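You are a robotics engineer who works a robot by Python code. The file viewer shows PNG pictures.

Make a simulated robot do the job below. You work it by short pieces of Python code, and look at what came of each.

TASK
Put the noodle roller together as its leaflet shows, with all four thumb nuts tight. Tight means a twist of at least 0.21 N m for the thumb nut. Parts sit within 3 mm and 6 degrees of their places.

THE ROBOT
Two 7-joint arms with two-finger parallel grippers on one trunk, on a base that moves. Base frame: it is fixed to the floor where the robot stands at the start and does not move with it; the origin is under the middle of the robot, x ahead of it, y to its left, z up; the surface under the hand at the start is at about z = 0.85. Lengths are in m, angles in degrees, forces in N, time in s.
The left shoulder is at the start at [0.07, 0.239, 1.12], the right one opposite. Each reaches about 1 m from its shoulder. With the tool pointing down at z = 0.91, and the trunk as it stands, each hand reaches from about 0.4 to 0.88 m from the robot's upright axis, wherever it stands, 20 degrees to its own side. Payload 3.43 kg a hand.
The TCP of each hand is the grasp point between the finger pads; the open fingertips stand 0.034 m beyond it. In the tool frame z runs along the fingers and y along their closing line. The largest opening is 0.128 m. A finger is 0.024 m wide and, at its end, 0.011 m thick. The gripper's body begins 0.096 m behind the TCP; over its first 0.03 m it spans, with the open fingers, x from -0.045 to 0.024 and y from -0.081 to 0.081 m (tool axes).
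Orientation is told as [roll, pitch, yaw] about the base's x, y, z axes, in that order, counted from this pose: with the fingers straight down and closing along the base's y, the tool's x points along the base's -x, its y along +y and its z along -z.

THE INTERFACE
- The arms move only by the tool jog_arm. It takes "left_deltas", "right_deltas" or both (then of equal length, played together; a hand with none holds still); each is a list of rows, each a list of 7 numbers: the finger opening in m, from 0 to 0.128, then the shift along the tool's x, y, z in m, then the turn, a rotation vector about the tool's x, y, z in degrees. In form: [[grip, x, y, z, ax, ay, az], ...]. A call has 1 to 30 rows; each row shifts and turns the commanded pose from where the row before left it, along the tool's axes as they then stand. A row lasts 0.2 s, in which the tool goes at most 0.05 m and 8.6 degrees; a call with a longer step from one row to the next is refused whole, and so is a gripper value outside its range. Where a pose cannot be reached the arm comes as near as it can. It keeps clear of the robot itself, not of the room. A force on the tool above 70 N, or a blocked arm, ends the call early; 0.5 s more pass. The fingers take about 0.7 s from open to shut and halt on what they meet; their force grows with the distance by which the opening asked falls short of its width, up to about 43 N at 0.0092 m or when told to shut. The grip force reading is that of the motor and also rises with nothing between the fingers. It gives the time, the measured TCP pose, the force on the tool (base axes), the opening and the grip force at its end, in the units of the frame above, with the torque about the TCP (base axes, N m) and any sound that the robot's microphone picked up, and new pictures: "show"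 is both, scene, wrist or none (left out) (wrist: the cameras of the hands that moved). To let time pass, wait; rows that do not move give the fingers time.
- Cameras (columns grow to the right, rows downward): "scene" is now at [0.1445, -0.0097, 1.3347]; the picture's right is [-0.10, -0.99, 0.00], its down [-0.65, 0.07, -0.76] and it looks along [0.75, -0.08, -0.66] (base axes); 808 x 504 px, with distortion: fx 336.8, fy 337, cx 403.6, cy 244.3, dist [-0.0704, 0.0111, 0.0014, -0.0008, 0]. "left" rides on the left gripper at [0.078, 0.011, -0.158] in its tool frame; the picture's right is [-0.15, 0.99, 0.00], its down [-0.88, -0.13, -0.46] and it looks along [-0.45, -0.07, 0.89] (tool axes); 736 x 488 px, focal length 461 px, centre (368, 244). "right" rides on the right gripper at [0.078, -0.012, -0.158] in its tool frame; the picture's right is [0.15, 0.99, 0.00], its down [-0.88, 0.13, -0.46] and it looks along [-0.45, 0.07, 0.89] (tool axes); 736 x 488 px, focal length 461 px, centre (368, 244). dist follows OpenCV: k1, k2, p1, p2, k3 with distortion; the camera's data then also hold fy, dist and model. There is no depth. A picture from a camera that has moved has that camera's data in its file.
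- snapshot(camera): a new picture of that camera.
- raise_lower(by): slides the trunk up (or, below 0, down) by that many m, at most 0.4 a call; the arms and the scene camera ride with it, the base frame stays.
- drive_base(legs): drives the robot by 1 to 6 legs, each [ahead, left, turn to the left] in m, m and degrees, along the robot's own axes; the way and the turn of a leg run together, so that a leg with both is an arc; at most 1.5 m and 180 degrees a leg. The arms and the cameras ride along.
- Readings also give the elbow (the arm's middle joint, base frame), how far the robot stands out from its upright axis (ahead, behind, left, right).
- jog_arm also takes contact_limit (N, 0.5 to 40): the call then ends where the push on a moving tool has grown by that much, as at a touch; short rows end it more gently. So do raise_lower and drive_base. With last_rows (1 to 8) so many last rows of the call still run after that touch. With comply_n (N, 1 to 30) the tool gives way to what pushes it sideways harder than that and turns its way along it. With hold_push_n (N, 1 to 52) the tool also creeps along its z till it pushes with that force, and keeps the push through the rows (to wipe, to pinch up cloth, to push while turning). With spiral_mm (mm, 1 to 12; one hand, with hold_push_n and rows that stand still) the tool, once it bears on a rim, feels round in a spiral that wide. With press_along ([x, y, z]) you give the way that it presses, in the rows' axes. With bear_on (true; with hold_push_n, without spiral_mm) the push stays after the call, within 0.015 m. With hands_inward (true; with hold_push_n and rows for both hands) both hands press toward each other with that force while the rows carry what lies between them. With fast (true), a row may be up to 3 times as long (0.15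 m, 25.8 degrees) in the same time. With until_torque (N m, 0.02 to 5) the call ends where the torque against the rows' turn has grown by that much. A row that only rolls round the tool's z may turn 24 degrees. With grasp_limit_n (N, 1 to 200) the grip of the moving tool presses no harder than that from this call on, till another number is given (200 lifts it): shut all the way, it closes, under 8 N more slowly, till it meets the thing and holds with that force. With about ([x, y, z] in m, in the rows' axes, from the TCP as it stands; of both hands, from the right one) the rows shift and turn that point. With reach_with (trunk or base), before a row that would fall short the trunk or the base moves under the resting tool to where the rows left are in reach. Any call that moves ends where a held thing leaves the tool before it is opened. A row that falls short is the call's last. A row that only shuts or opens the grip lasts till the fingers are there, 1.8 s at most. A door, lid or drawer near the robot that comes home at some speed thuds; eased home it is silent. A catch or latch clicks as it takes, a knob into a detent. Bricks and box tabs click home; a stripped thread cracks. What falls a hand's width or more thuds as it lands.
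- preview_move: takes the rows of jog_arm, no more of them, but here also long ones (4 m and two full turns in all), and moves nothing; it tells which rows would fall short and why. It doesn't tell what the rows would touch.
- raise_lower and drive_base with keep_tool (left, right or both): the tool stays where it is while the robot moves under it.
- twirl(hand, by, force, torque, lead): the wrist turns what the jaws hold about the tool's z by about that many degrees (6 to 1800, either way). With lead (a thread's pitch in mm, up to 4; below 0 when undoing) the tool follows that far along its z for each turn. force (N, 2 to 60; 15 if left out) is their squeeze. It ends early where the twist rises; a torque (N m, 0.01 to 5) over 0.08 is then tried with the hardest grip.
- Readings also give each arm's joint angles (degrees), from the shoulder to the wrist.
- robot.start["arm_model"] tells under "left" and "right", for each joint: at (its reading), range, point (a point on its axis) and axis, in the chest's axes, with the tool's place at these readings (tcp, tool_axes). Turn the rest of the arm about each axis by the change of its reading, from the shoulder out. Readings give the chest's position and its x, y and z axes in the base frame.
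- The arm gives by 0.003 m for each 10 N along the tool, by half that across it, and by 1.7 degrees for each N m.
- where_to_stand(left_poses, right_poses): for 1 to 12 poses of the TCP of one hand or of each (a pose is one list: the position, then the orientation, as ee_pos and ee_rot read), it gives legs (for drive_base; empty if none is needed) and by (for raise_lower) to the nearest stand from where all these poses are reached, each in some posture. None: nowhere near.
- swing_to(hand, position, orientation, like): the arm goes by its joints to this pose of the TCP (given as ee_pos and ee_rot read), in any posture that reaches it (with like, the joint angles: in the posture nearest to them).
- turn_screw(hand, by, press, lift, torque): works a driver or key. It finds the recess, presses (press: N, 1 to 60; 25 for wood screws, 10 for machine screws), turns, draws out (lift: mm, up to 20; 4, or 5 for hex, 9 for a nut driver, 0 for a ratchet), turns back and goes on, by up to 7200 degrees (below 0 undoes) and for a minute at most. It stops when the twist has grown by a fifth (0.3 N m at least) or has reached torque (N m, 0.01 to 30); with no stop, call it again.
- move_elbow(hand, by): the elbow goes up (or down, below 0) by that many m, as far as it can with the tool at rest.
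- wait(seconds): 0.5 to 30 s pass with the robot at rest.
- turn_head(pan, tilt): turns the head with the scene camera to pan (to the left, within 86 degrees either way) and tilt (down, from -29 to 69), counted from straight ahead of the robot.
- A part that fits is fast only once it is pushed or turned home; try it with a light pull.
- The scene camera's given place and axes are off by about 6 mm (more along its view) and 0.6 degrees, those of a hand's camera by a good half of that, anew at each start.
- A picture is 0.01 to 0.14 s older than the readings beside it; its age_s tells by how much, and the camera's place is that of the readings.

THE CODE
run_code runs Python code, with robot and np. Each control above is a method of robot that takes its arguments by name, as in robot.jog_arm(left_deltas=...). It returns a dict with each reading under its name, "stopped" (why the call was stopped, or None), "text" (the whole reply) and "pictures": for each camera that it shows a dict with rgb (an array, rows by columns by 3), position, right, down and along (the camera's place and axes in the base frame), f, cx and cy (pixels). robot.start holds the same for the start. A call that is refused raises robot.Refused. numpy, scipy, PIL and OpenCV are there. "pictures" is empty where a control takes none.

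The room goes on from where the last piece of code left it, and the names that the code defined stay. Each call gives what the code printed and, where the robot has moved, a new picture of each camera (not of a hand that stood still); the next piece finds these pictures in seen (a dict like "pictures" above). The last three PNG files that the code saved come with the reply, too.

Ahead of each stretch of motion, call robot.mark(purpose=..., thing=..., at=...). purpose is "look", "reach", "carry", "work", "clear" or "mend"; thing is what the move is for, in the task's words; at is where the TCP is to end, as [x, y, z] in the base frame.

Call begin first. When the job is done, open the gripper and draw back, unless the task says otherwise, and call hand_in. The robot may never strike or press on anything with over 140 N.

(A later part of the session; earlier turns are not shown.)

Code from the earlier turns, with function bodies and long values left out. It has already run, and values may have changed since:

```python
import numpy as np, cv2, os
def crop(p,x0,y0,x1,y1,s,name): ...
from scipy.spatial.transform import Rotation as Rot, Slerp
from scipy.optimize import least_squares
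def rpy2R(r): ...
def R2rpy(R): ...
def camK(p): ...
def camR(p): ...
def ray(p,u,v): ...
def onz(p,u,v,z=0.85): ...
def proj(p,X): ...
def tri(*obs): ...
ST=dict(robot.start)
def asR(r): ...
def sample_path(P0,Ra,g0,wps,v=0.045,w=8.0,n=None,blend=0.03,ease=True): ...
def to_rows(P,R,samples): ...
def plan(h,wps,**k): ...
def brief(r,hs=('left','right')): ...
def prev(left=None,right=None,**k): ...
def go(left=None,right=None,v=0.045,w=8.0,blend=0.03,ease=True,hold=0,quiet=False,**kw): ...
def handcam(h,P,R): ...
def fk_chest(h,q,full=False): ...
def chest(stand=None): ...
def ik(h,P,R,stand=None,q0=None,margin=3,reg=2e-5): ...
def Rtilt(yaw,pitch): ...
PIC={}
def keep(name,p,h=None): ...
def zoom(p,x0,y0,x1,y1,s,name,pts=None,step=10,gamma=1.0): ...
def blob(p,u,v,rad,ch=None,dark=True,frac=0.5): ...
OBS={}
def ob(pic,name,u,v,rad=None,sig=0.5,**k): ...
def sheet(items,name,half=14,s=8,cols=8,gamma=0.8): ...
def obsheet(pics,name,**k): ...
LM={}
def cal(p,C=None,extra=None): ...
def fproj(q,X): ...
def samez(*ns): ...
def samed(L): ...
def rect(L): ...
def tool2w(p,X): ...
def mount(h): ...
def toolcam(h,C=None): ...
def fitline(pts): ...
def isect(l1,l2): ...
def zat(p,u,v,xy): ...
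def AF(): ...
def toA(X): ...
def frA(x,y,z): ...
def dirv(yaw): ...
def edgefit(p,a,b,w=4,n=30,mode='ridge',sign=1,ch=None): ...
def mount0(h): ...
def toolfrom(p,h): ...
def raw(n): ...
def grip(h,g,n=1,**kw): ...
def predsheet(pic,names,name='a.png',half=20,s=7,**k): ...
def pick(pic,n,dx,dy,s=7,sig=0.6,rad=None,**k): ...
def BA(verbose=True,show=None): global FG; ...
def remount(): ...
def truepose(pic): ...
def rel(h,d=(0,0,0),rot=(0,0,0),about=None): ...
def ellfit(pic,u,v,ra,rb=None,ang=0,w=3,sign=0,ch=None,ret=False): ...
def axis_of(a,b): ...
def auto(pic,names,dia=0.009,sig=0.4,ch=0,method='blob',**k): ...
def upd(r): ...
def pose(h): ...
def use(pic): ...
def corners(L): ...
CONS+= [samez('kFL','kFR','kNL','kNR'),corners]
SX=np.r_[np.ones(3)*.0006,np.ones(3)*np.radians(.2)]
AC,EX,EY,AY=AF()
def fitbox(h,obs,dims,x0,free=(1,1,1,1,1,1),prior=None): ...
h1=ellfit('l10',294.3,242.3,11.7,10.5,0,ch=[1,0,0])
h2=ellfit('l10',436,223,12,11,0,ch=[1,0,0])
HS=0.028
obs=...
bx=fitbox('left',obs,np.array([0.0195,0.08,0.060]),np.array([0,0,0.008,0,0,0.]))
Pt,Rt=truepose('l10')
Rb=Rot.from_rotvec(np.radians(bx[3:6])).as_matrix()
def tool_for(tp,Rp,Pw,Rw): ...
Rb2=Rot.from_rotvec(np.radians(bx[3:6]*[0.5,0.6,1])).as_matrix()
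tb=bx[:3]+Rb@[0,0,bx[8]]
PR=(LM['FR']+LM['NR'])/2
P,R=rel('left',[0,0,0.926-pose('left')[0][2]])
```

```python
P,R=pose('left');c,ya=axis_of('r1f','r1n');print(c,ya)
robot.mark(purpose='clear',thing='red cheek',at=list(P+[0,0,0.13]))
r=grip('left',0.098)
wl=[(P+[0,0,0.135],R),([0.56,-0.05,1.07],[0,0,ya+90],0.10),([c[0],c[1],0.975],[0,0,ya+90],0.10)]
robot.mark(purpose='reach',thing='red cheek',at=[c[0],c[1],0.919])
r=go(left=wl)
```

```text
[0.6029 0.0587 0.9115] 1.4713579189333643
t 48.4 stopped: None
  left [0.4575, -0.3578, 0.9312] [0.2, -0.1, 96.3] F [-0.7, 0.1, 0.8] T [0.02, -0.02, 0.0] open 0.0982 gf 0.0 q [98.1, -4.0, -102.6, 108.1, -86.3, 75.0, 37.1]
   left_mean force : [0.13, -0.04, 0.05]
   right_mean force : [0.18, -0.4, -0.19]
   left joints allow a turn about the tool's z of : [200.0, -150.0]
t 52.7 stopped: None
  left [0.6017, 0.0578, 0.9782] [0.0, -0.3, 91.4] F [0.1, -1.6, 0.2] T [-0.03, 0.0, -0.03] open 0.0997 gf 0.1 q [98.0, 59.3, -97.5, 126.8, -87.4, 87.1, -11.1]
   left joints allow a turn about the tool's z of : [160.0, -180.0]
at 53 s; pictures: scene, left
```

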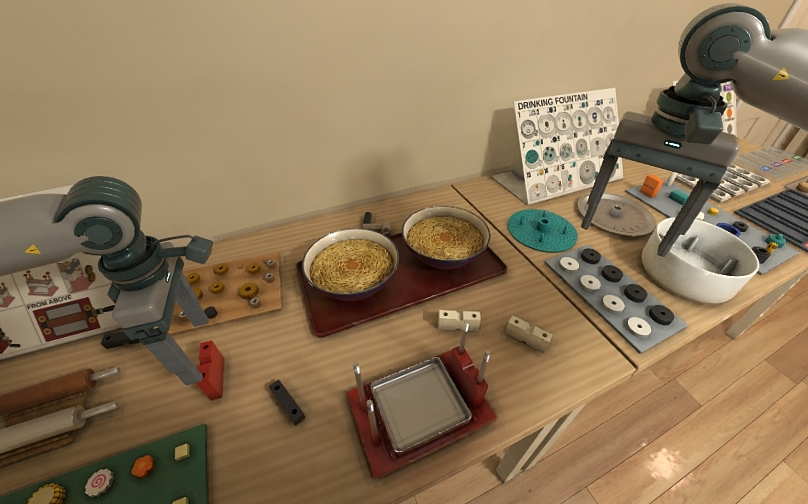

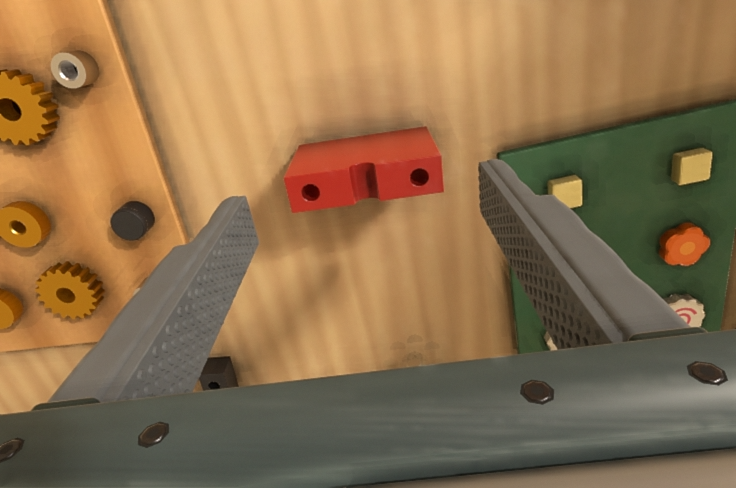

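```python
def locate(pic,sx=None,quiet=False):
    sx=SX if sx is None else sx
    ns=[n for p,n in OBS if p==pic and n in LM];X=np.array([LM[n] for n in ns]);uv=np.array([OBS[(pic,n)][0] for n in ns]);sg=np.array([OBS[(pic,n)][1] for n in ns])
    f=lambda e:np.r_[((fproj(cal(pic,None,e),X)-uv)/sg[:,None]).ravel(),e/sx]
    s=least_squares(f,np.zeros(6),x_scale=1e-3,loss='soft_l1',f_scale=2);PIC[pic]['extra']=s.x
    if not quiet: print(pic,'extra',(s.x[:3]*1e3).round(1),np.degrees(s.x[3:]).round(2),dict(zip(ns,np.linalg.norm(fproj(cal(pic),X)-uv,axis=1).round(1).tolist())))
keep('l11',seen['left'],'left')
print(auto('l11',['r1f','r1n']),auto('l11',['g1'],dia=0.0105))
for n,u,v,a,b,an in [('s3',68,71,18,16,50),('n3',17,227,23,21,50),('cap',127,224,17,16,50)]:
    e=ellfit('l11',u,v,a,b,an,ret=True);print(n,e);ob('l11',n,*e[0],sig=0.6)
obsheet(['l11'],'a.png',half=25,s=4)
locate('l11');use('l11')
c,ya=axis_of('r1f','r1n')
r=go(left=[([c[0],c[1],0.919],[0,0,ya+90],0.094)],v=0.025)
r=grip('left',0.068,n=2)
if 0.073<r['left_opening']<0.082:
    P,R=pose('left');PL=(LM['FL']+LM['NL'])/2
    wl=[(P+[0,0,0.08],R),([0.53,-0.06,1.12],[0,0,94]),([PL[0],PL[1],1.124],[0,0,AY+90])]
    rr=prev(left=wl)
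    robot.mark(purpose='carry',thing='red cheek',at=[PL[0],PL[1],0.931])
    r=go(left=wl)
```

```text
{'r1f': array([-1.2,  1.1]), 'r1n': array([-1. ,  1.3])} {'g1': array([-1.8,  0.6])}
s3 ((67.90645599365234, 70.06558990478516), (30.29459571838379, 40.33747482299805), 136.54098510742188)
n3 ((16.313926696777344, 229.33790588378906), (41.3320198059082, 51.43077087402344), 126.11780548095703)
cap ((127.40789031982422, 224.7588348388672), (28.68960189819336, 37.13979721069336), 120.707275390625)
l11 extra [-0.  -0.2  0.3] [ 0.1   0.15 -0.08] {'r1f': 0.1, 'r1n': 0.1, 'g1': 0.3, 's3': 1.2, 'n3': 2.7}
seen pose [0.6027 0.0553 0.9798] [ 0.09 -0.11 91.52]
t 54.2 stopped: None
  left [0.6056, 0.059, 0.917] [0.1, -0.3, 91.4] F [-0.6, 0.7, 0.3] T [0.01, 0.04, -0.01] open 0.0937 gf 0.1 q [93.0, 59.0, -102.0, 125.9, -94.3, 81.7, -11.3]
   left joints allow a turn about the tool's z of : [160.0, -180.0]
t 55.0 stopped: None
  left [0.6054, 0.059, 0.9172] [-0.1, -0.2, 91.4] F [-0.1, 1.0, -1.0] T [0.03, 0.1, 0.0] open 0.0795 gf 42.8 q [93.0, 59.1, -101.9, 126.1, -94.6, 81.7, -11.1]
   left_mean force : [-0.17, 0.18, 0.42]
   right_mean force : [-0.14, 0.13, -0.2]
   left joints allow a turn about the tool's z of : [160.0, -180.0]
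every row is in reach
t 57.8 stopped: None
  left [0.4387, -0.1881, 1.1227] [0.0, 0.1, 96.3] F [0.2, -0.1, -2.5] T [-0.02, -0.05, 0.01] open 0.0795 gf 42.4 q [116.8, 19.7, -87.7, 130.1, -63.7, 82.3, 35.7]
   left joints allow a turn about the tool's z of : [220.0, -210.0]
at 58 s; pictures: scene, left, a.png
```

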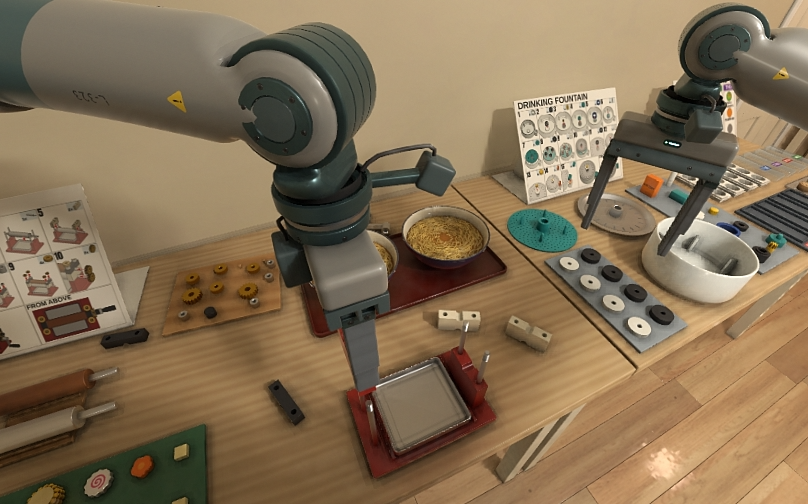

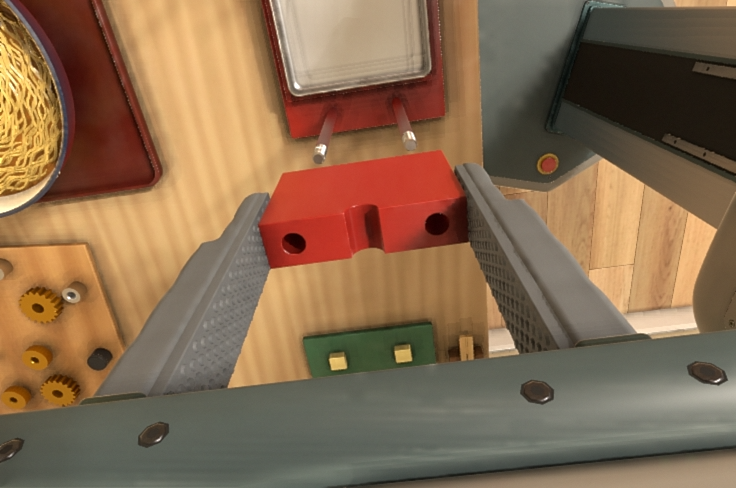

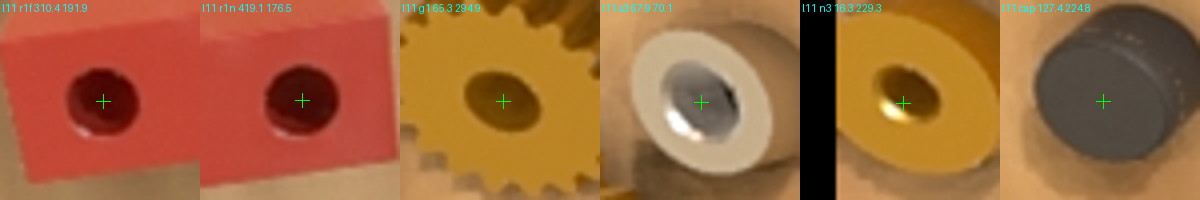

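```python
ob('l11','n3',16.9,227.2,sig=0.6)
keep('l12',seen['left'],'left');q=cal('l12')
zoom('l12',250,70,480,280,6,'a.png',pts=fproj(q,[LM[n] for n in('FL','NL','kFL','kNL')]),gamma=0.9)
predsheet('l12',['FL','NL','kFL','kNL','g1','g2','s3','n3'],'b.png',half=14,s=11,cols=4,gamma=1.0)
```

```text
at 58 s; pictures: a.png, b.png
```

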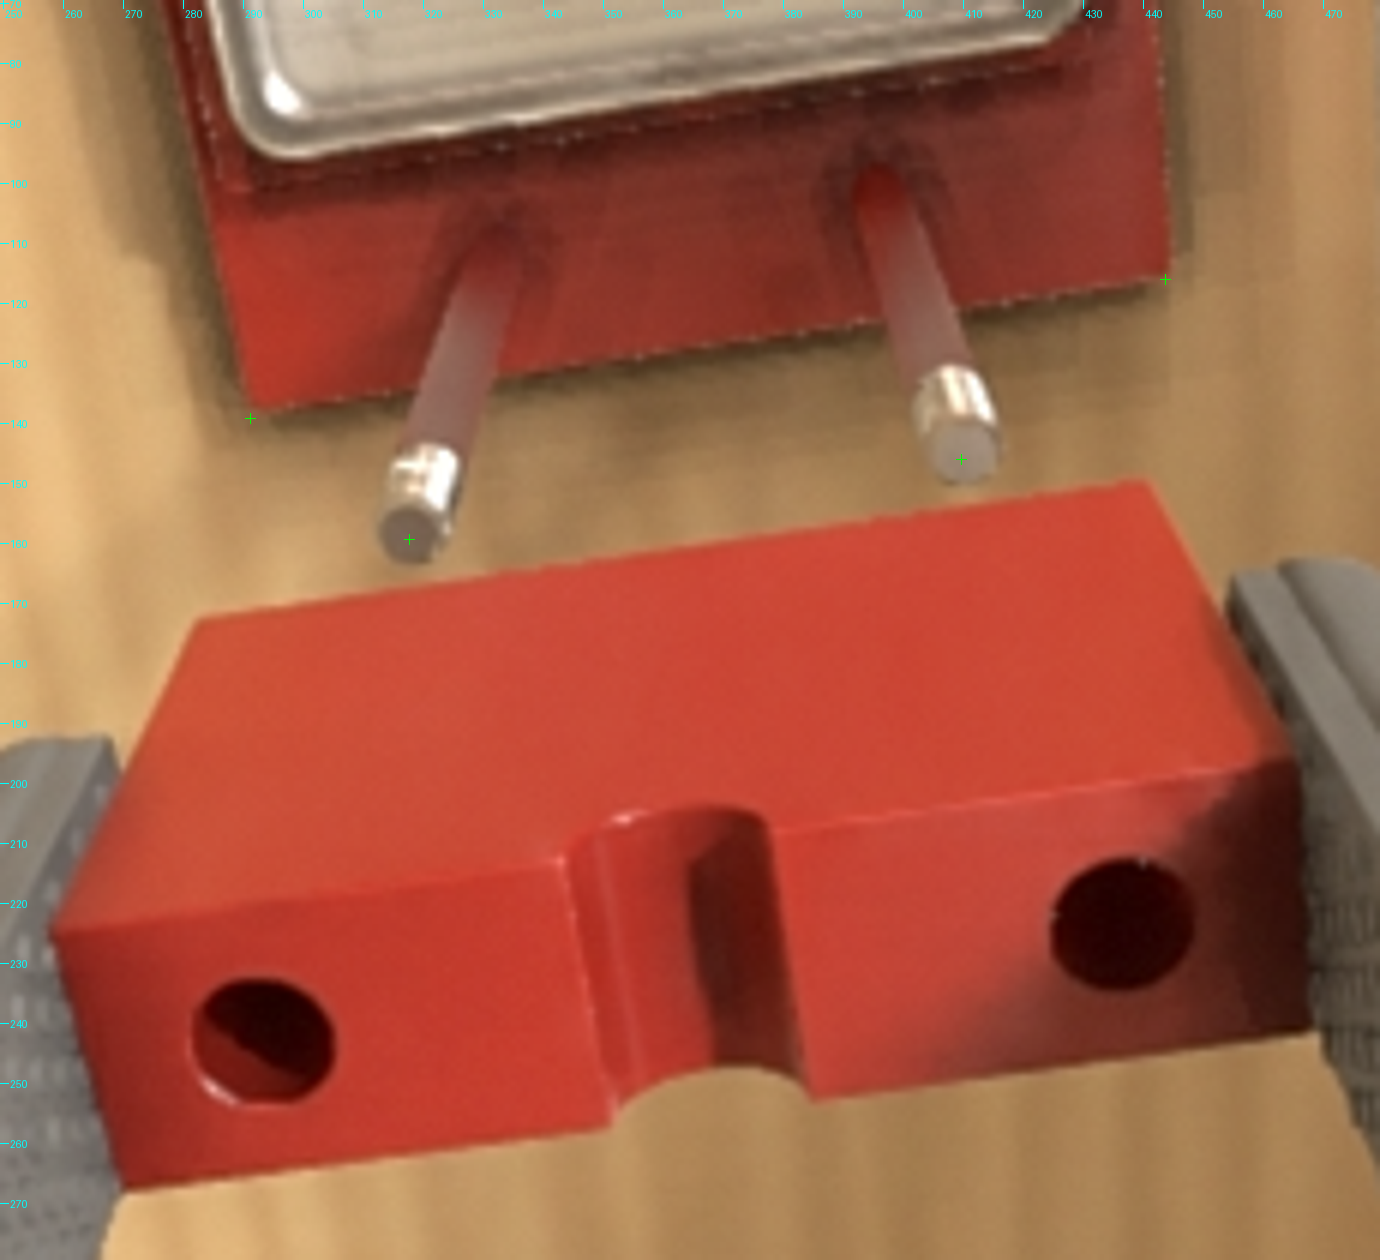

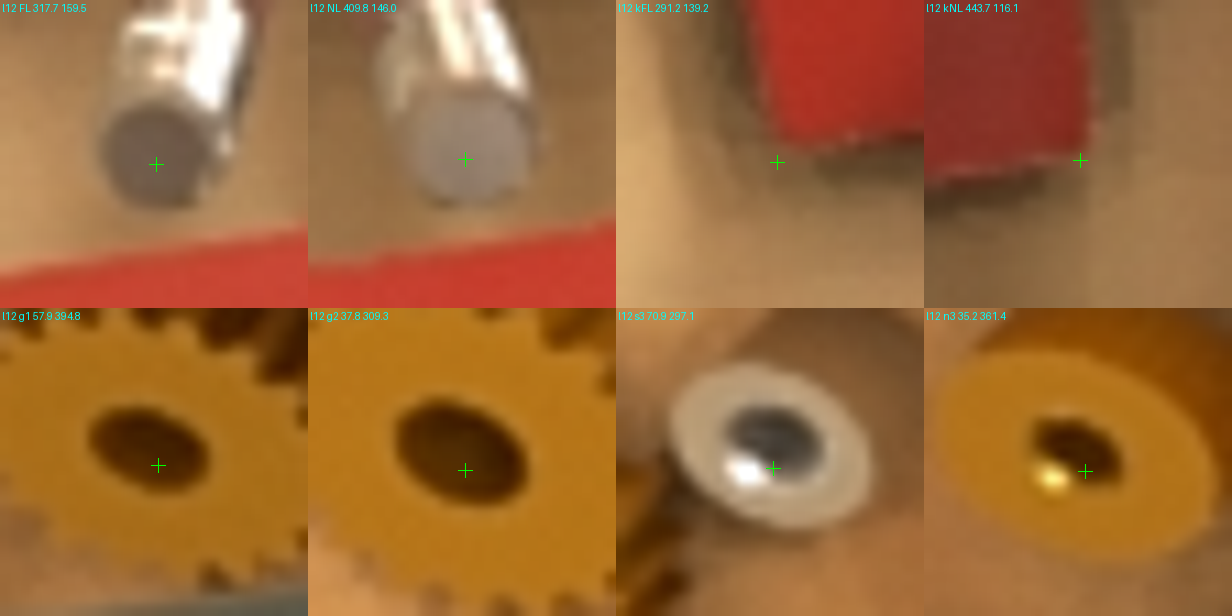

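```python
for n,dx,dy in [('FL',0,-6),('NL',3,-9),('kFL',2,-9),('kNL',10,-7),('g1',-9,-15),('g2',-4,-19),('s3',-3,-22),('n3',-10,-14)]: pick('l12',n,dx,dy,s=11,sig=0.4 if n in('FL','NL') else 0.7)
locate('l12')
q=cal('l12');e=edgefit(q,(305,94),(415,77),w=3);print('tray left rim',[toA(onz(q,u,v,0.878)) for u,v in e])
q=cal('l10');e=edgefit(q,(340,141),(420,131),w=3);print('tray right rim',[toA(onz(q,u,v,0.878)) for u,v in e])
h1=ellfit('l12',293.4,243,11.7,10.5,0,ch=[1,0,0]);h2=ellfit('l12',436.5,223.5,12,11,0,ch=[1,0,0]);print(h1,h2)
obs=[(lambda d:[0,-HS,0],h1,.3),(lambda d:[0,HS,0],h2,.3),
 (lambda d:[d[0]/2,-d[1]/2,0],[258,224.6],.6),(lambda d:[d[0]/2,d[1]/2,0],[465.5,195.8],.6),(lambda d:[-d[0]/2,-d[1]/2,0],[270,268.2],.6),(lambda d:[-d[0]/2,d[1]/2,0],[468,241],.6),
 (lambda d:[d[0]/2,-d[1]/2,d[2]],[282.2,172.8],.6),(lambda d:[d[0]/2,d[1]/2,d[2]],[440.5,149.3],.6)]
bx=fitbox('left',obs,np.array([0.0195,0.0795,0.060]),np.array([0,0,0.008,0,0,0.]))
Rb=Rot.from_rotvec(np.radians(bx[3:6])).as_matrix();Rb2=Rot.from_rotvec(np.radians(bx[3:6]*[0.5,0.5,1])).as_matrix();tb=bx[:3]+Rb@[0,0,bx[8]]
use('l12');P,R=tool_for(tb,Rb2,PL+[0,0,0.005],[0,0,AY+90]);print(P,R2rpy(R))
r=go(left=[(P,R)],v=0.02)
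r=go(left=[rel('left',[0,0,-0.025])],v=0.005,contact_limit=5,ease=False)
if not r['stopped']:
    r=go(left=[rel('left',[0,0,0.926-pose('left')[0][2]])],v=0.005,contact_limit=10,ease=False)
```

```text
l12 extra [-0.   0.   0.2] [-0.07  0.02 -0.17] {'FL': 0.3, 'NL': 0.2, 'kFL': 0.1, 'kNL': 0.6, 'g1': 0.2, 'g2': 0.2, 's3': 0.6, 'n3': 0.4}
tray left rim [array([0.047 , 0.0657, 0.878 ]), array([-0.0453,  0.0656,  0.878 ])]
tray right rim [array([ 0.0266, -0.0621,  0.878 ]), array([-0.0431, -0.0616,  0.878 ])]
[293.5018 243.0518] [436.5548 223.6933]
box [-0.98 -0.04  6.51] [0.32 0.66 0.03] [19.4 79.3 60.2] res [-0.1 -0.  -0.3 -0.8  0.   0.5  0.3  0.1  0.6 -0.2 -0.1  0.9 -0.6 -0.2  0.6  0.4]
seen pose [ 0.4388 -0.1897  1.1241] [-0.05  0.24 96.35]
[ 0.4392 -0.1904  1.0793] [ 0.1588 -0.3316 96.2965]
t 59.9 stopped: None
  left [0.4397, -0.1886, 1.0788] [0.1, -0.6, 96.3] F [-0.4, -0.1, -2.1] T [0.0, 0.02, 0.01] open 0.0795 gf 42.7 q [112.9, 18.5, -91.4, 132.4, -69.5, 80.4, 38.3]
   left joints allow a turn about the tool's z of : [220.0, -210.0]
t 61.4 stopped: None
  left [0.439, -0.1895, 1.0531] [0.1, -0.6, 96.3] F [0.5, -0.7, -1.7] T [-0.01, 0.03, 0.02] open 0.0795 gf 43.2 q [110.6, 17.8, -93.4, 133.4, -73.3, 79.2, 39.9]
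   left joints allow a turn about the tool's z of : [220.0, -210.0]
t 67.4 stopped: stopped in row 26 (left hand): the force on the tool changed by as much as was asked; the commanded pose now lies on the row's line, as far along as the tool got
  left [0.4394, -0.1899, 0.9305] [0.2, -0.6, 96.2] F [1.8, 2.4, -3.1] T [0.02, -0.04, -0.03] open 0.0795 gf 43.3 q [99.2, 15.0, -105.8, 134.9, -92.8, 74.6, 45.5]
   left joints allow a turn about the tool's z of : [210.0, -120.0]
   stopped in row 26 (left hand) : the force on the tool changed by as much as was asked; the commanded pose now lies on the row's line, as far along as the tool got
at 67 s; pictures: scene, left
```

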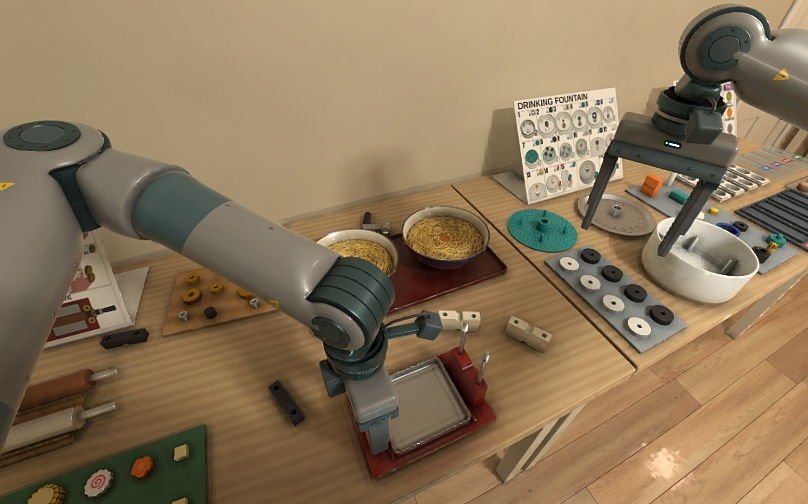

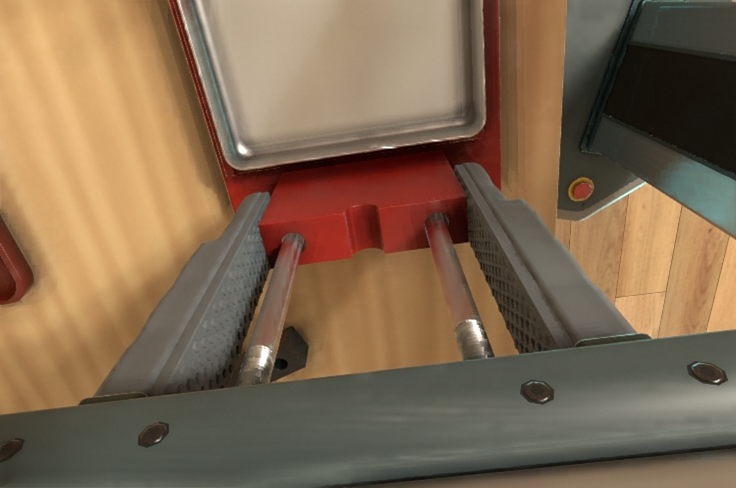

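```python
s0=cal('s0');s1=cal('s1')
print('steel tip',tri((s0,256.3,293),(s1,116.5,406.5)),'brown tip',tri((s0,255.3,267),(s1,118,371.5),(cal('l0'),420,81)))
for z in(0.874,0.878): print(z,[onz(s0,u,v,z) for u,v in[(135,310.5),(224.5,297.5),(149,281.5),(231,269.5)]])
P,R=pose('left')
robot.mark(purpose='clear',thing='red cheek',at=list(P+[0,0,0.13]))
r=grip('left',0.098)
wl=[(P+[0,0,0.135],R),([0.52,0.10,1.06],[0,0,96],0.075),([0.552,0.335,0.99],[0,0,96],0.062)]
rr=prev(left=wl)
robot.mark(purpose='reach',thing='steel roller',at=[0.552,0.345,0.9])
r=go(left=wl)
```

```text
steel tip (array([0.5774, 0.2111, 0.8781]), [0.0007, 0.0007]) brown tip (array([0.6553, 0.2331, 0.8698]), [0.0016, 0.002, 0.0008])
0.874 [array([0.5649, 0.4285, 0.874 ]), array([0.5778, 0.2705, 0.874 ]), array([0.6367, 0.4342, 0.874 ]), array([0.6509, 0.2775, 0.874 ])]
0.878 [array([0.5614, 0.4247, 0.878 ]), array([0.5741, 0.2681, 0.878 ]), array([0.6325, 0.4304, 0.878 ]), array([0.6465, 0.2751, 0.878 ])]
t 68.0 stopped: None
  left [0.437, -0.1918, 0.9314] [0.2, -0.7, 96.2] F [-0.4, 0.3, 0.4] T [0.0, 0.03, 0.0] open 0.0986 gf 0.1 q [99.2, 14.8, -105.7, 134.9, -92.7, 74.7, 45.6]
   left_mean force : [0.37, 0.78, -1.32]
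   right_mean force : [-0.22, -0.11, -0.39]
   left joints allow a turn about the tool's z of : [210.0, -120.0]
every row is in reach
t 72.6 stopped: None
  left [0.5549, 0.3358, 0.9867] [0.0, 0.3, 95.9] F [-0.5, -0.3, -0.2] T [0.04, 0.01, 0.02] open 0.0627 gf 0.0 q [107.1, 95.8, -101.8, 120.0, -88.6, 95.2, -49.5]
   left joints allow a turn about the tool's z of : [120.0, -220.0]
at 73 s; pictures: scene, left
```

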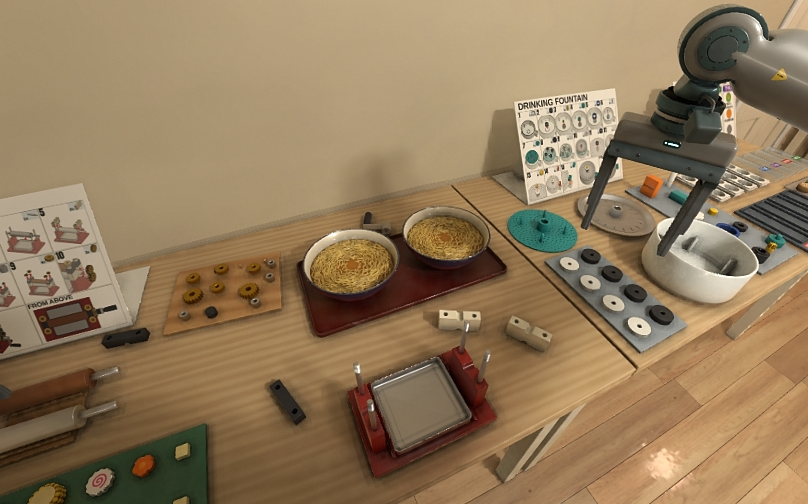

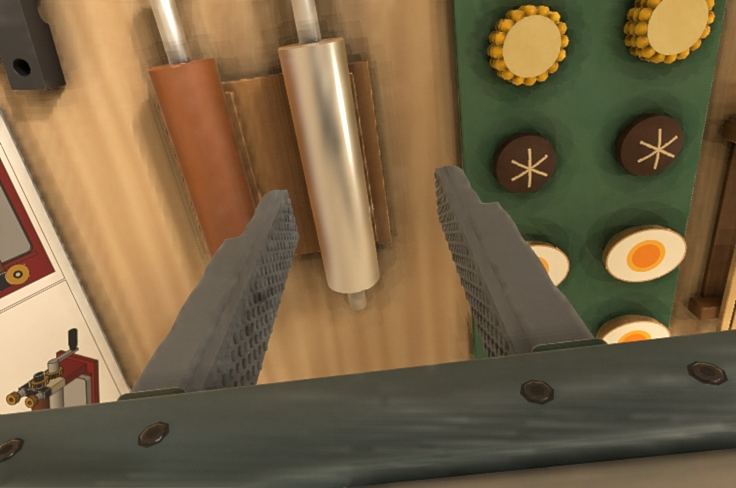

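```python
keep('l13',seen['left'],'left');keep('s5',seen['scene'])
zoom('l13',130,0,410,130,5,'a.png');zoom('l13',270,190,410,330,6,'b.png');zoom('s1',0,350,140,470,8,'c.png',gamma=0.8)
```

```text
at 73 s; pictures: a.png, b.png, c.png
```

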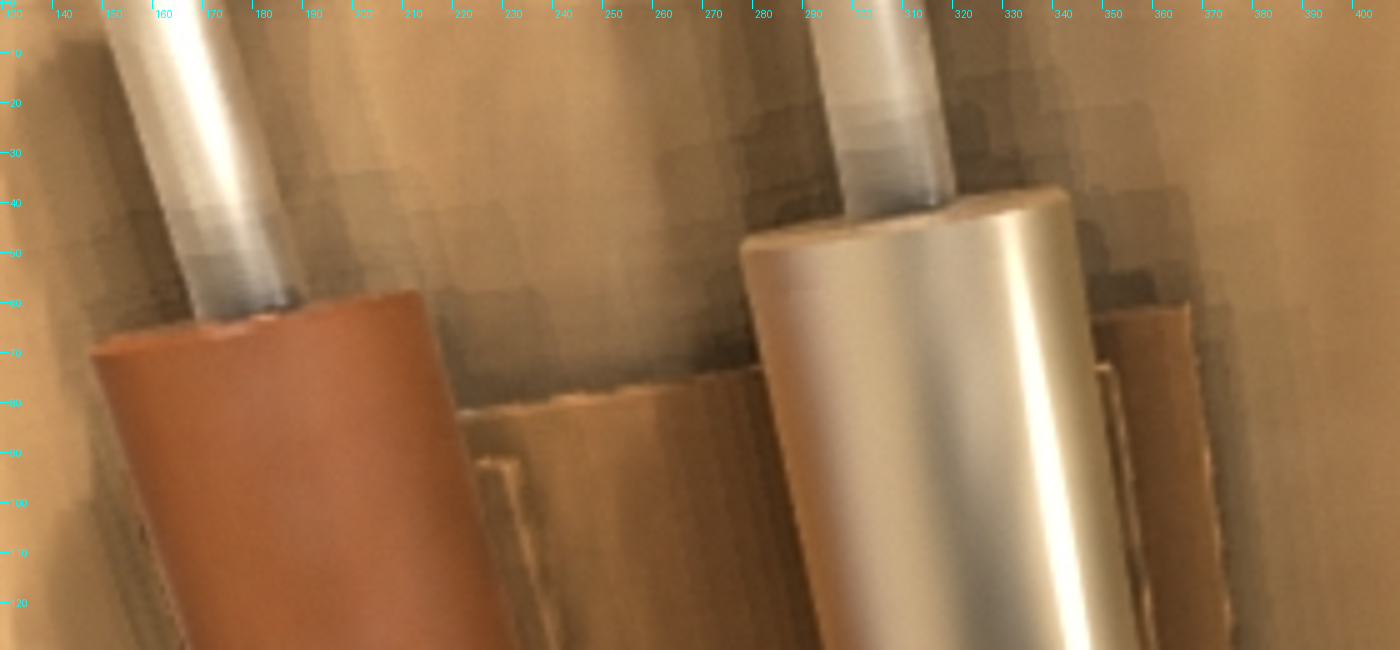

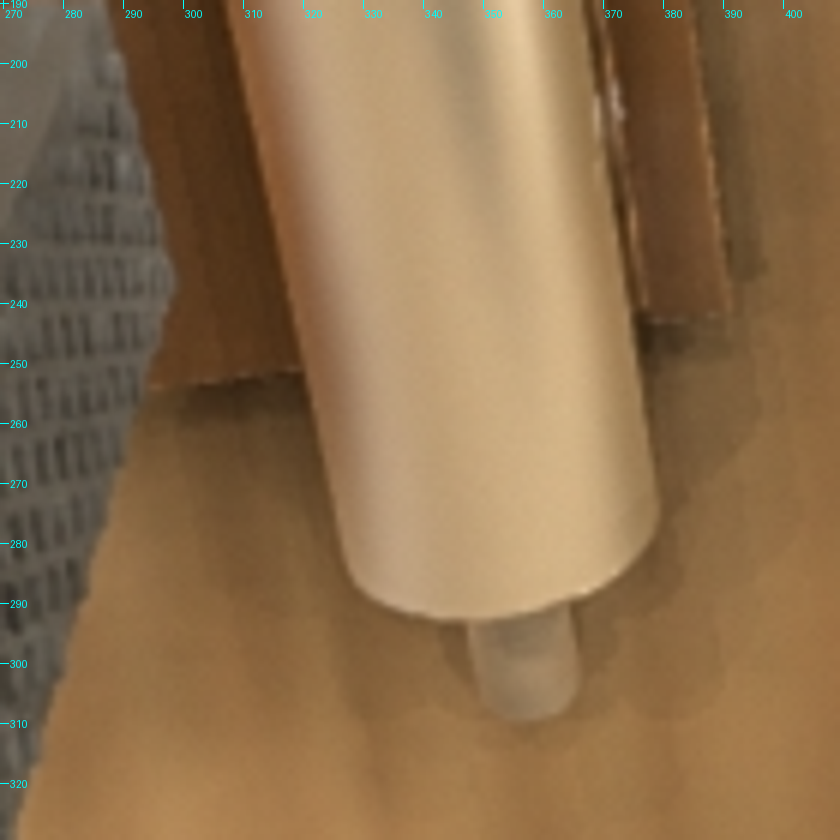

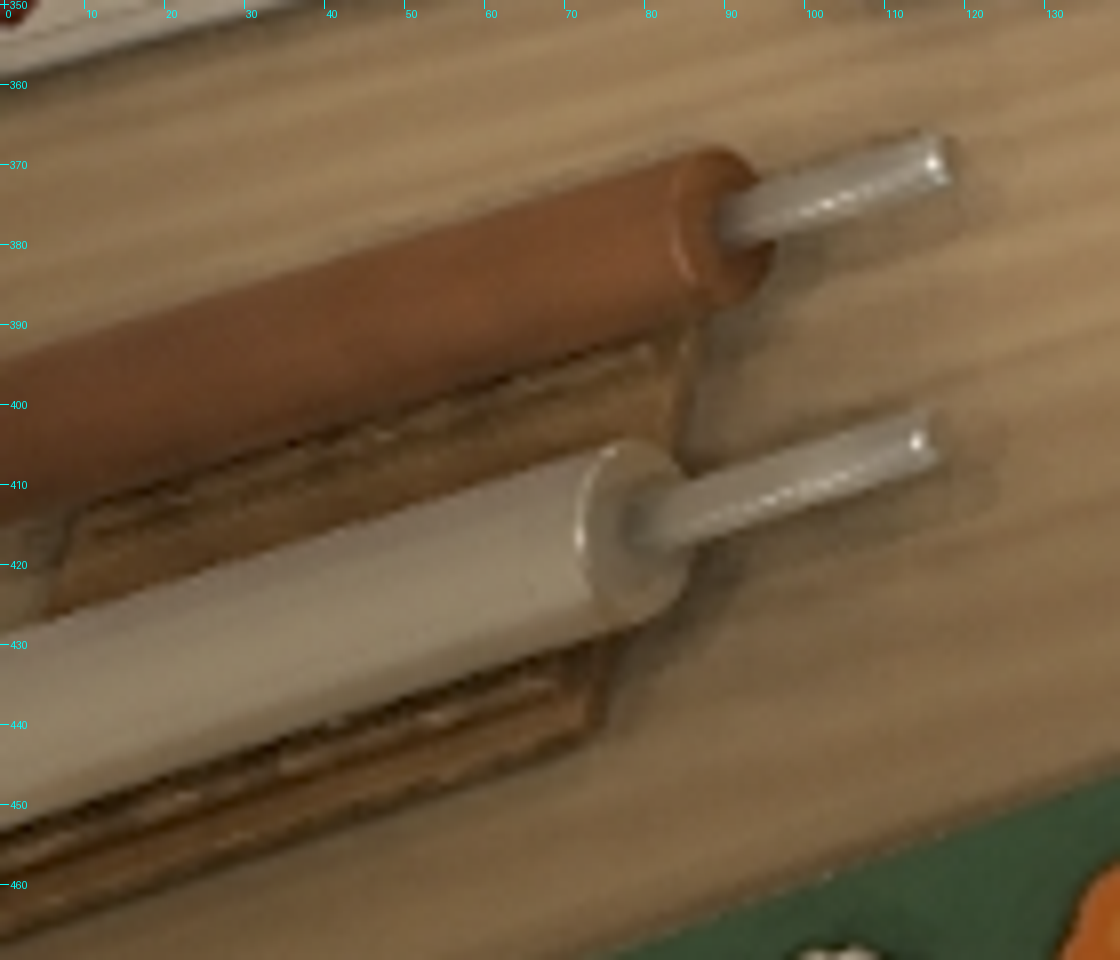

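```python
print(auto('l13',['b1b']));locate('l13')
q=cal('l13');s1=cal('s1')
A1,e=tri((q,310,42.5),(s1,78.8,416));print('steel face',A1,e)
B1,e=tri((q,181,63.7),(s1,90,377.7));print('brown face',B1,e)
zr=(A1[2]+B1[2])/2
A1=onz(q,310,42.5,zr);A2=onz(q,353.3,278.5,zr);print(A1,A2,np.linalg.norm(A1-A2),np.degrees(np.arctan2(*(A2-A1)[[1,0]])))
print('dia',np.linalg.norm(onz(q,277.8,47.7,zr)-onz(q,342.8,37.5,zr)),np.linalg.norm(onz(q,327,282,zr)-onz(q,379.5,274,zr)),'shaft',np.linalg.norm(onz(q,295,20,zr)-onz(q,317,17,zr)))
print('short end',onz(q,357,305,zr),'long tip',onz(s1,115.3,404.7,zr),onz(s1,117,369.7,zr))
print('cradle',tri((q,367.5,60.5),(s1,75,440)),tri((q,352,72.5),(s1,68,434.5)))
```

```text
{'b1b': array([0.9, 0.2])}
l13 extra [-0.1 -0.  -0. ] [ 0.01 -0.05 -0.01] {'b1b': 0.0}
steel face [0.5795 0.272  0.8737] [0.0008, 0.0008]
brown face [0.6513 0.2791 0.8733] [0.0003, 0.0003]
[0.5802 0.2715 0.8735] [0.5657 0.4201 0.8735] 0.1493260633535553 95.54414202535277
dia 0.03548278451859274 0.03641466409363918 shaft 0.011712120159468497
short end [0.5644 0.442  0.8735] long tip [0.5837 0.2167 0.8735] [0.6548 0.2339 0.8735]
cradle (array([0.5505, 0.2834, 0.8505]), [0.0011, 0.0011]) (array([0.5586, 0.2895, 0.8604]), [0.0004, 0.0004])
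at 73 s; pictures: none, as the robot has not moved
```

```python
ya=95.54;RC=(A1+A2)/2-0.002*dirv(ya);use('l13')
robot.mark(purpose='reach',thing='steel roller',at=[RC[0],RC[1],0.898])
r=go(left=[([RC[0],RC[1],0.945],[0,0,ya],0.055),([RC[0],RC[1],0.898],[0,0,ya],0.052)],v=0.025)
r=grip('left',0.024,n=2)
if 0.03<r['left_opening']<0.039:
    P,R=pose('left');Pe=frA(0,-0.002,0.985)
    wl=[(P+[0,0,0.07],R),([0.52,0.08,1.085],[0,0,96]),(frA(0,0.01,1.085),[0,0,AY+90]),(Pe,[0,0,AY+90])]
    rr=prev(left=wl)
    robot.mark(purpose='carry',thing='steel roller',at=list(frA(0,-0.002,0.9465)))
    r=go(left=wl)
```

```text
seen pose [0.5543 0.3333 0.9887] [ 0.18  0.31 95.78]
t 74.1 stopped: None
  left [0.5723, 0.3467, 0.8969] [-0.1, -0.1, 95.8] F [-0.7, -0.9, -0.3] T [0.0, 0.0, -0.01] open 0.0527 gf 0.1 q [97.6, 93.6, -108.4, 115.4, -95.4, 80.2, -51.6]
   left joints allow a turn about the tool's z of : [120.0, -220.0]
t 74.9 stopped: None
  left [0.5723, 0.3468, 0.8966] [-0.1, 0.0, 95.8] F [0.4, -0.4, 2.3] T [-0.04, -0.02, 0.05] open 0.0354 gf 42.7 q [97.5, 93.6, -108.4, 115.3, -95.3, 80.1, -51.7]
   left_mean force : [-0.15, -0.18, 1.18]
   right_mean force : [-0.11, 0.02, 0.06]
   left joints allow a turn about the tool's z of : [120.0, -220.0]
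every row is in reach
t 80.3 stopped: None
  left [0.4467, -0.2782, 0.9813] [0.0, -0.2, 96.3] F [-1.0, -0.2, -4.9] T [0.0, 0.0, 0.0] open 0.0354 gf 43.1 q [105.5, 5.2, -101.4, 122.6, -82.1, 73.7, 41.1]
   left joints allow a turn about the tool's z of : [210.0, -160.0]
at 80 s; pictures: scene, left
```

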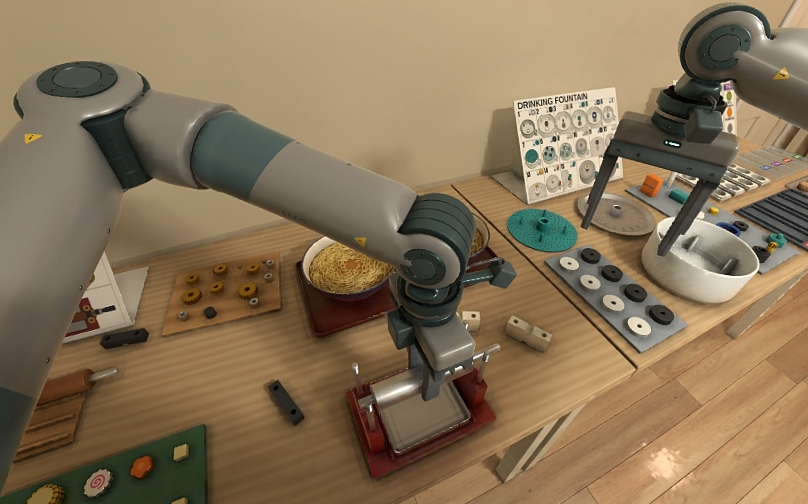

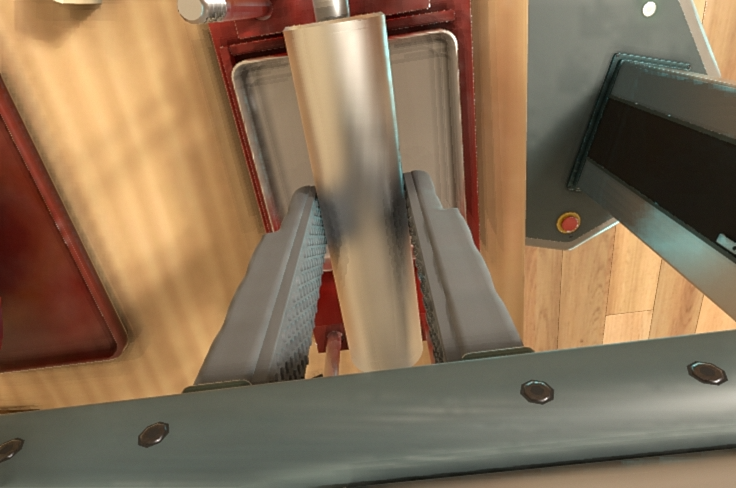

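```python
keep('l14',seen['left'],'left');keep('s6',seen['scene']);q=cal('l14')
zoom('l14',165,0,485,90,4.5,'a.png',pts=fproj(q,[LM['FR'],frA(.0397,-.0762,.922),frA(-.0397,-.0762,.922),frA(0,-.0762,.922)]),gamma=0.7)
zoom('l14',290,290,460,385,7,'b.png',gamma=0.8)
zoom('s6',340,320,520,470,7,'c.png',gamma=0.8)
```

```text
at 80 s; pictures: a.png, b.png, c.png
```

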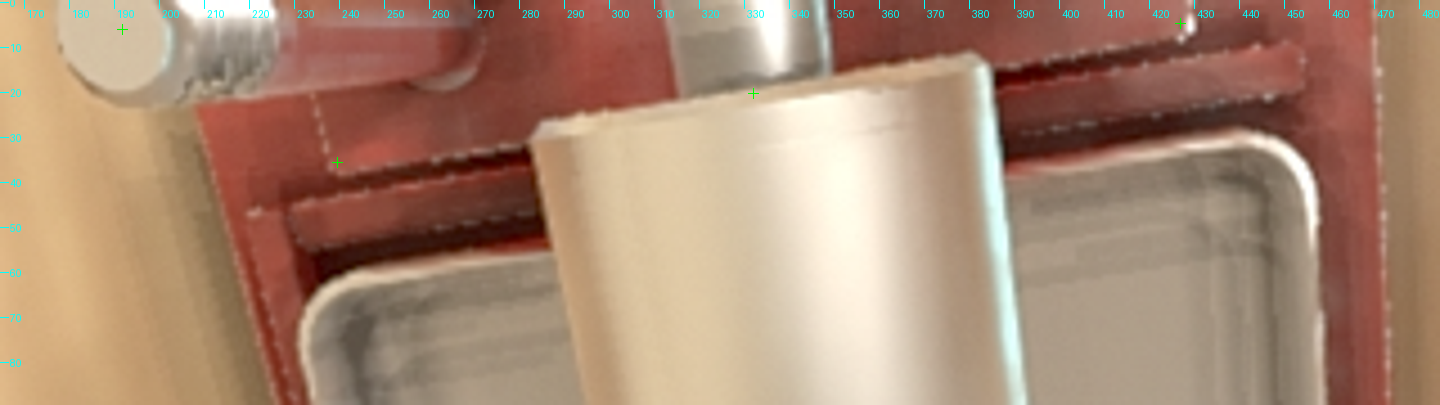

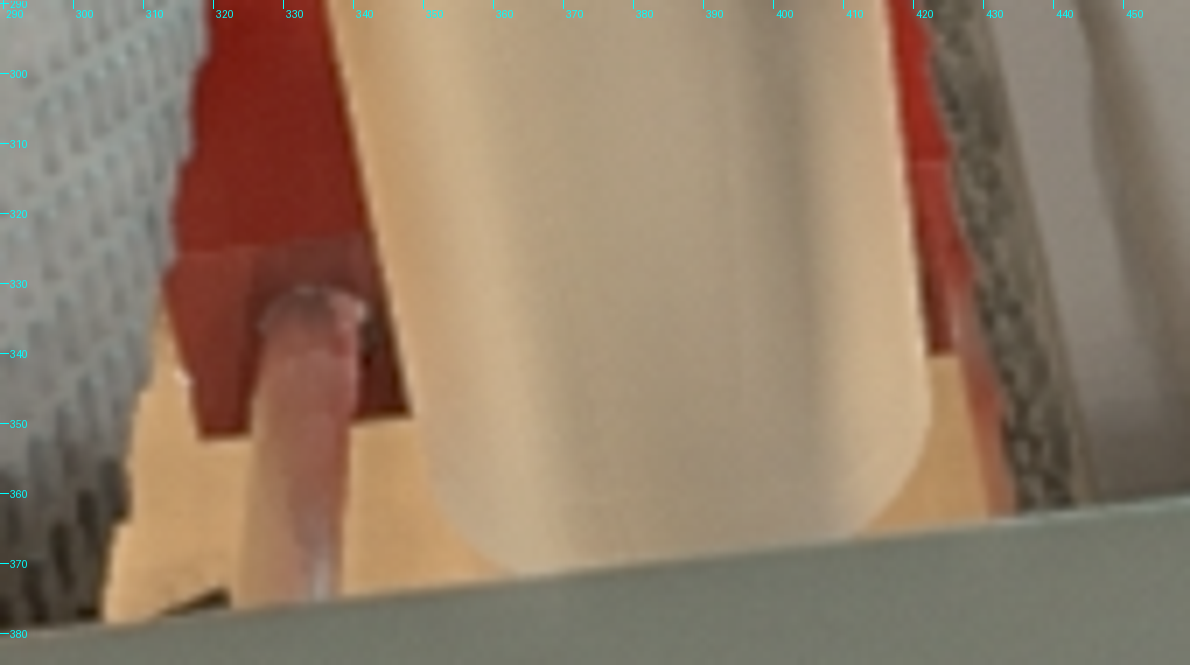

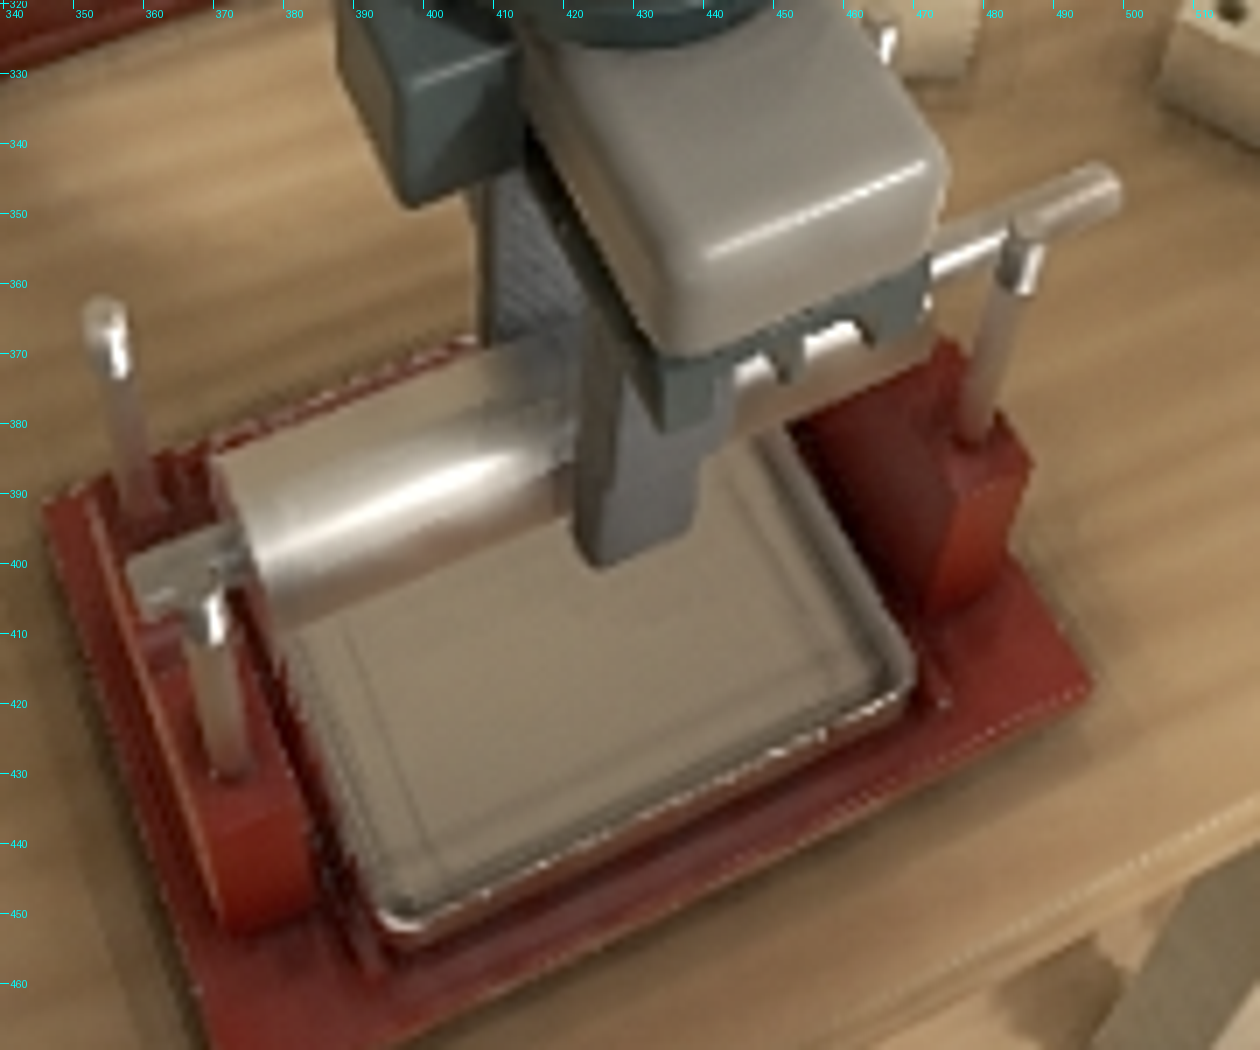

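```python
ob('l14','FR',190.4,7.2,sig=0.7)
LM['cRf']=frA(.0397,-.0762,.9222);LM['cRn']=frA(-.0397,-.0762,.9222);LM['cLof']=frA(.0397,.0956,.9222)
ob('l14','cRf',237.6,37.8,sig=1);ob('l14','cRn',428.5,8,sig=1);ob('l14','cLof',317.8,352.5,sig=1)
locate('l14');q=cal('l14');Pt,Rt=truepose('l14');print(toA(Pt),R2rpy(Rt))
zr=Pt[2]-0.0235
f1=toA(onz(q,333.3,20,zr));f2=toA(onz(q,386.3,353.5,zr));print('faces',f1,f2,np.linalg.norm(f1-f2))
print('cheek edges',toA(onz(q,260,34.3,.9222)),toA(onz(q,405,11.5,.9222)),toA(onz(q,325,324.3,.9222)),toA(onz(q,422,312.7,.9222)))
for k in('cRf','cRn','cLof'): OBS.pop(('l14',k))
```

```text
l14 extra [ 0.1 -0.2  0.7] [ 0.24  0.06 -0.1 ] {'FR': 0.4, 'cRf': 1.3, 'cRn': 2.1, 'cLof': 0.2}
[-0.0029 -0.0038  0.981 ] [ 0.0056  0.0321 96.3417]
faces [-0.0031 -0.0775  0.9575] [-0.0026  0.0723  0.9575] 0.14974561105535997
cheek edges [ 0.0306 -0.0761  0.9222] [-0.0307 -0.0758  0.9222] [0.0316 0.0761 0.9222] [-0.0239  0.0763  0.9222]
at 80 s; pictures: none, as the robot has not moved
```

```python
use('l14')
r=go(left=[rel('left',0.0029*EX+0.0027*EY+[0,0,0.944-zr],(0,0,0.15))],v=0.01)
r=go(left=[rel('left',[0,0,-0.028])],v=0.004,contact_limit=7,ease=False)
```

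```text
seen pose [ 0.4462 -0.2792  0.981 ] [ 0.01  0.03 96.34]
t 81.3 stopped: None
  left [0.4511, -0.2743, 0.9696] [0.0, -0.3, 96.3] F [-0.1, -0.6, -3.8] T [0.0, 0.01, 0.01] open 0.0354 gf 43.4 q [104.3, 5.6, -102.6, 122.6, -83.7, 73.3, 41.0]
   left joints allow a turn about the tool's z of : [210.0, -130.0]
t 83.3 stopped: stopped in row 7 (left hand): the force on the tool changed by as much as was asked; the commanded pose now lies on the row's line, as far along as the tool got
  left [0.4486, -0.2737, 0.9495] [0.2, 0.4, 96.3] F [-1.0, -0.4, -2.7] T [-0.04, 0.01, -0.02] open 0.0354 gf 42.8 q [102.4, 5.6, -104.1, 122.9, -86.7, 72.3, 41.8]
   left joints allow a turn about the tool's z of : [210.0, -130.0]
   stopped in row 7 (left hand) : the force on the tool changed by as much as was asked; the commanded pose now lies on the row's line, as far along as the tool got
at 83 s; pictures: scene, left
```

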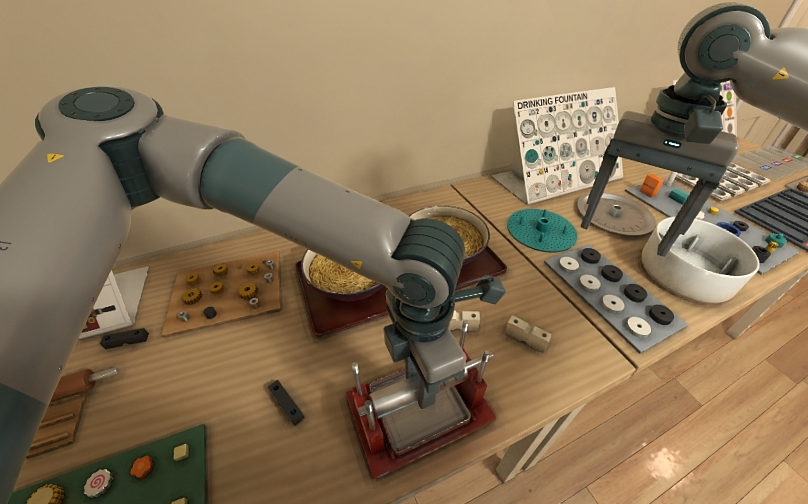

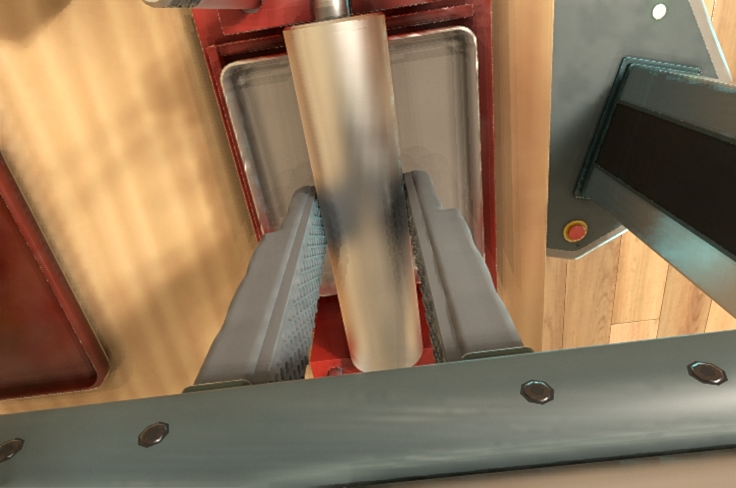

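```python
keep('l15',seen['left'],'left');q=cal('l15')
zoom('l15',195,0,485,70,5,'a.png',pts=fproj(q,[frA(.0397,-.0762,.922),frA(-.0397,-.0762,.922),frA(0,-.0762,.922),frA(.0065,-.08,.922),frA(-.0065,-.08,.922)]),gamma=0.7)
print(toA(truepose('l15')[0]))
```

```text
[ 0.0011 -0.0014  0.9506]
at 83 s; pictures: a.png
```

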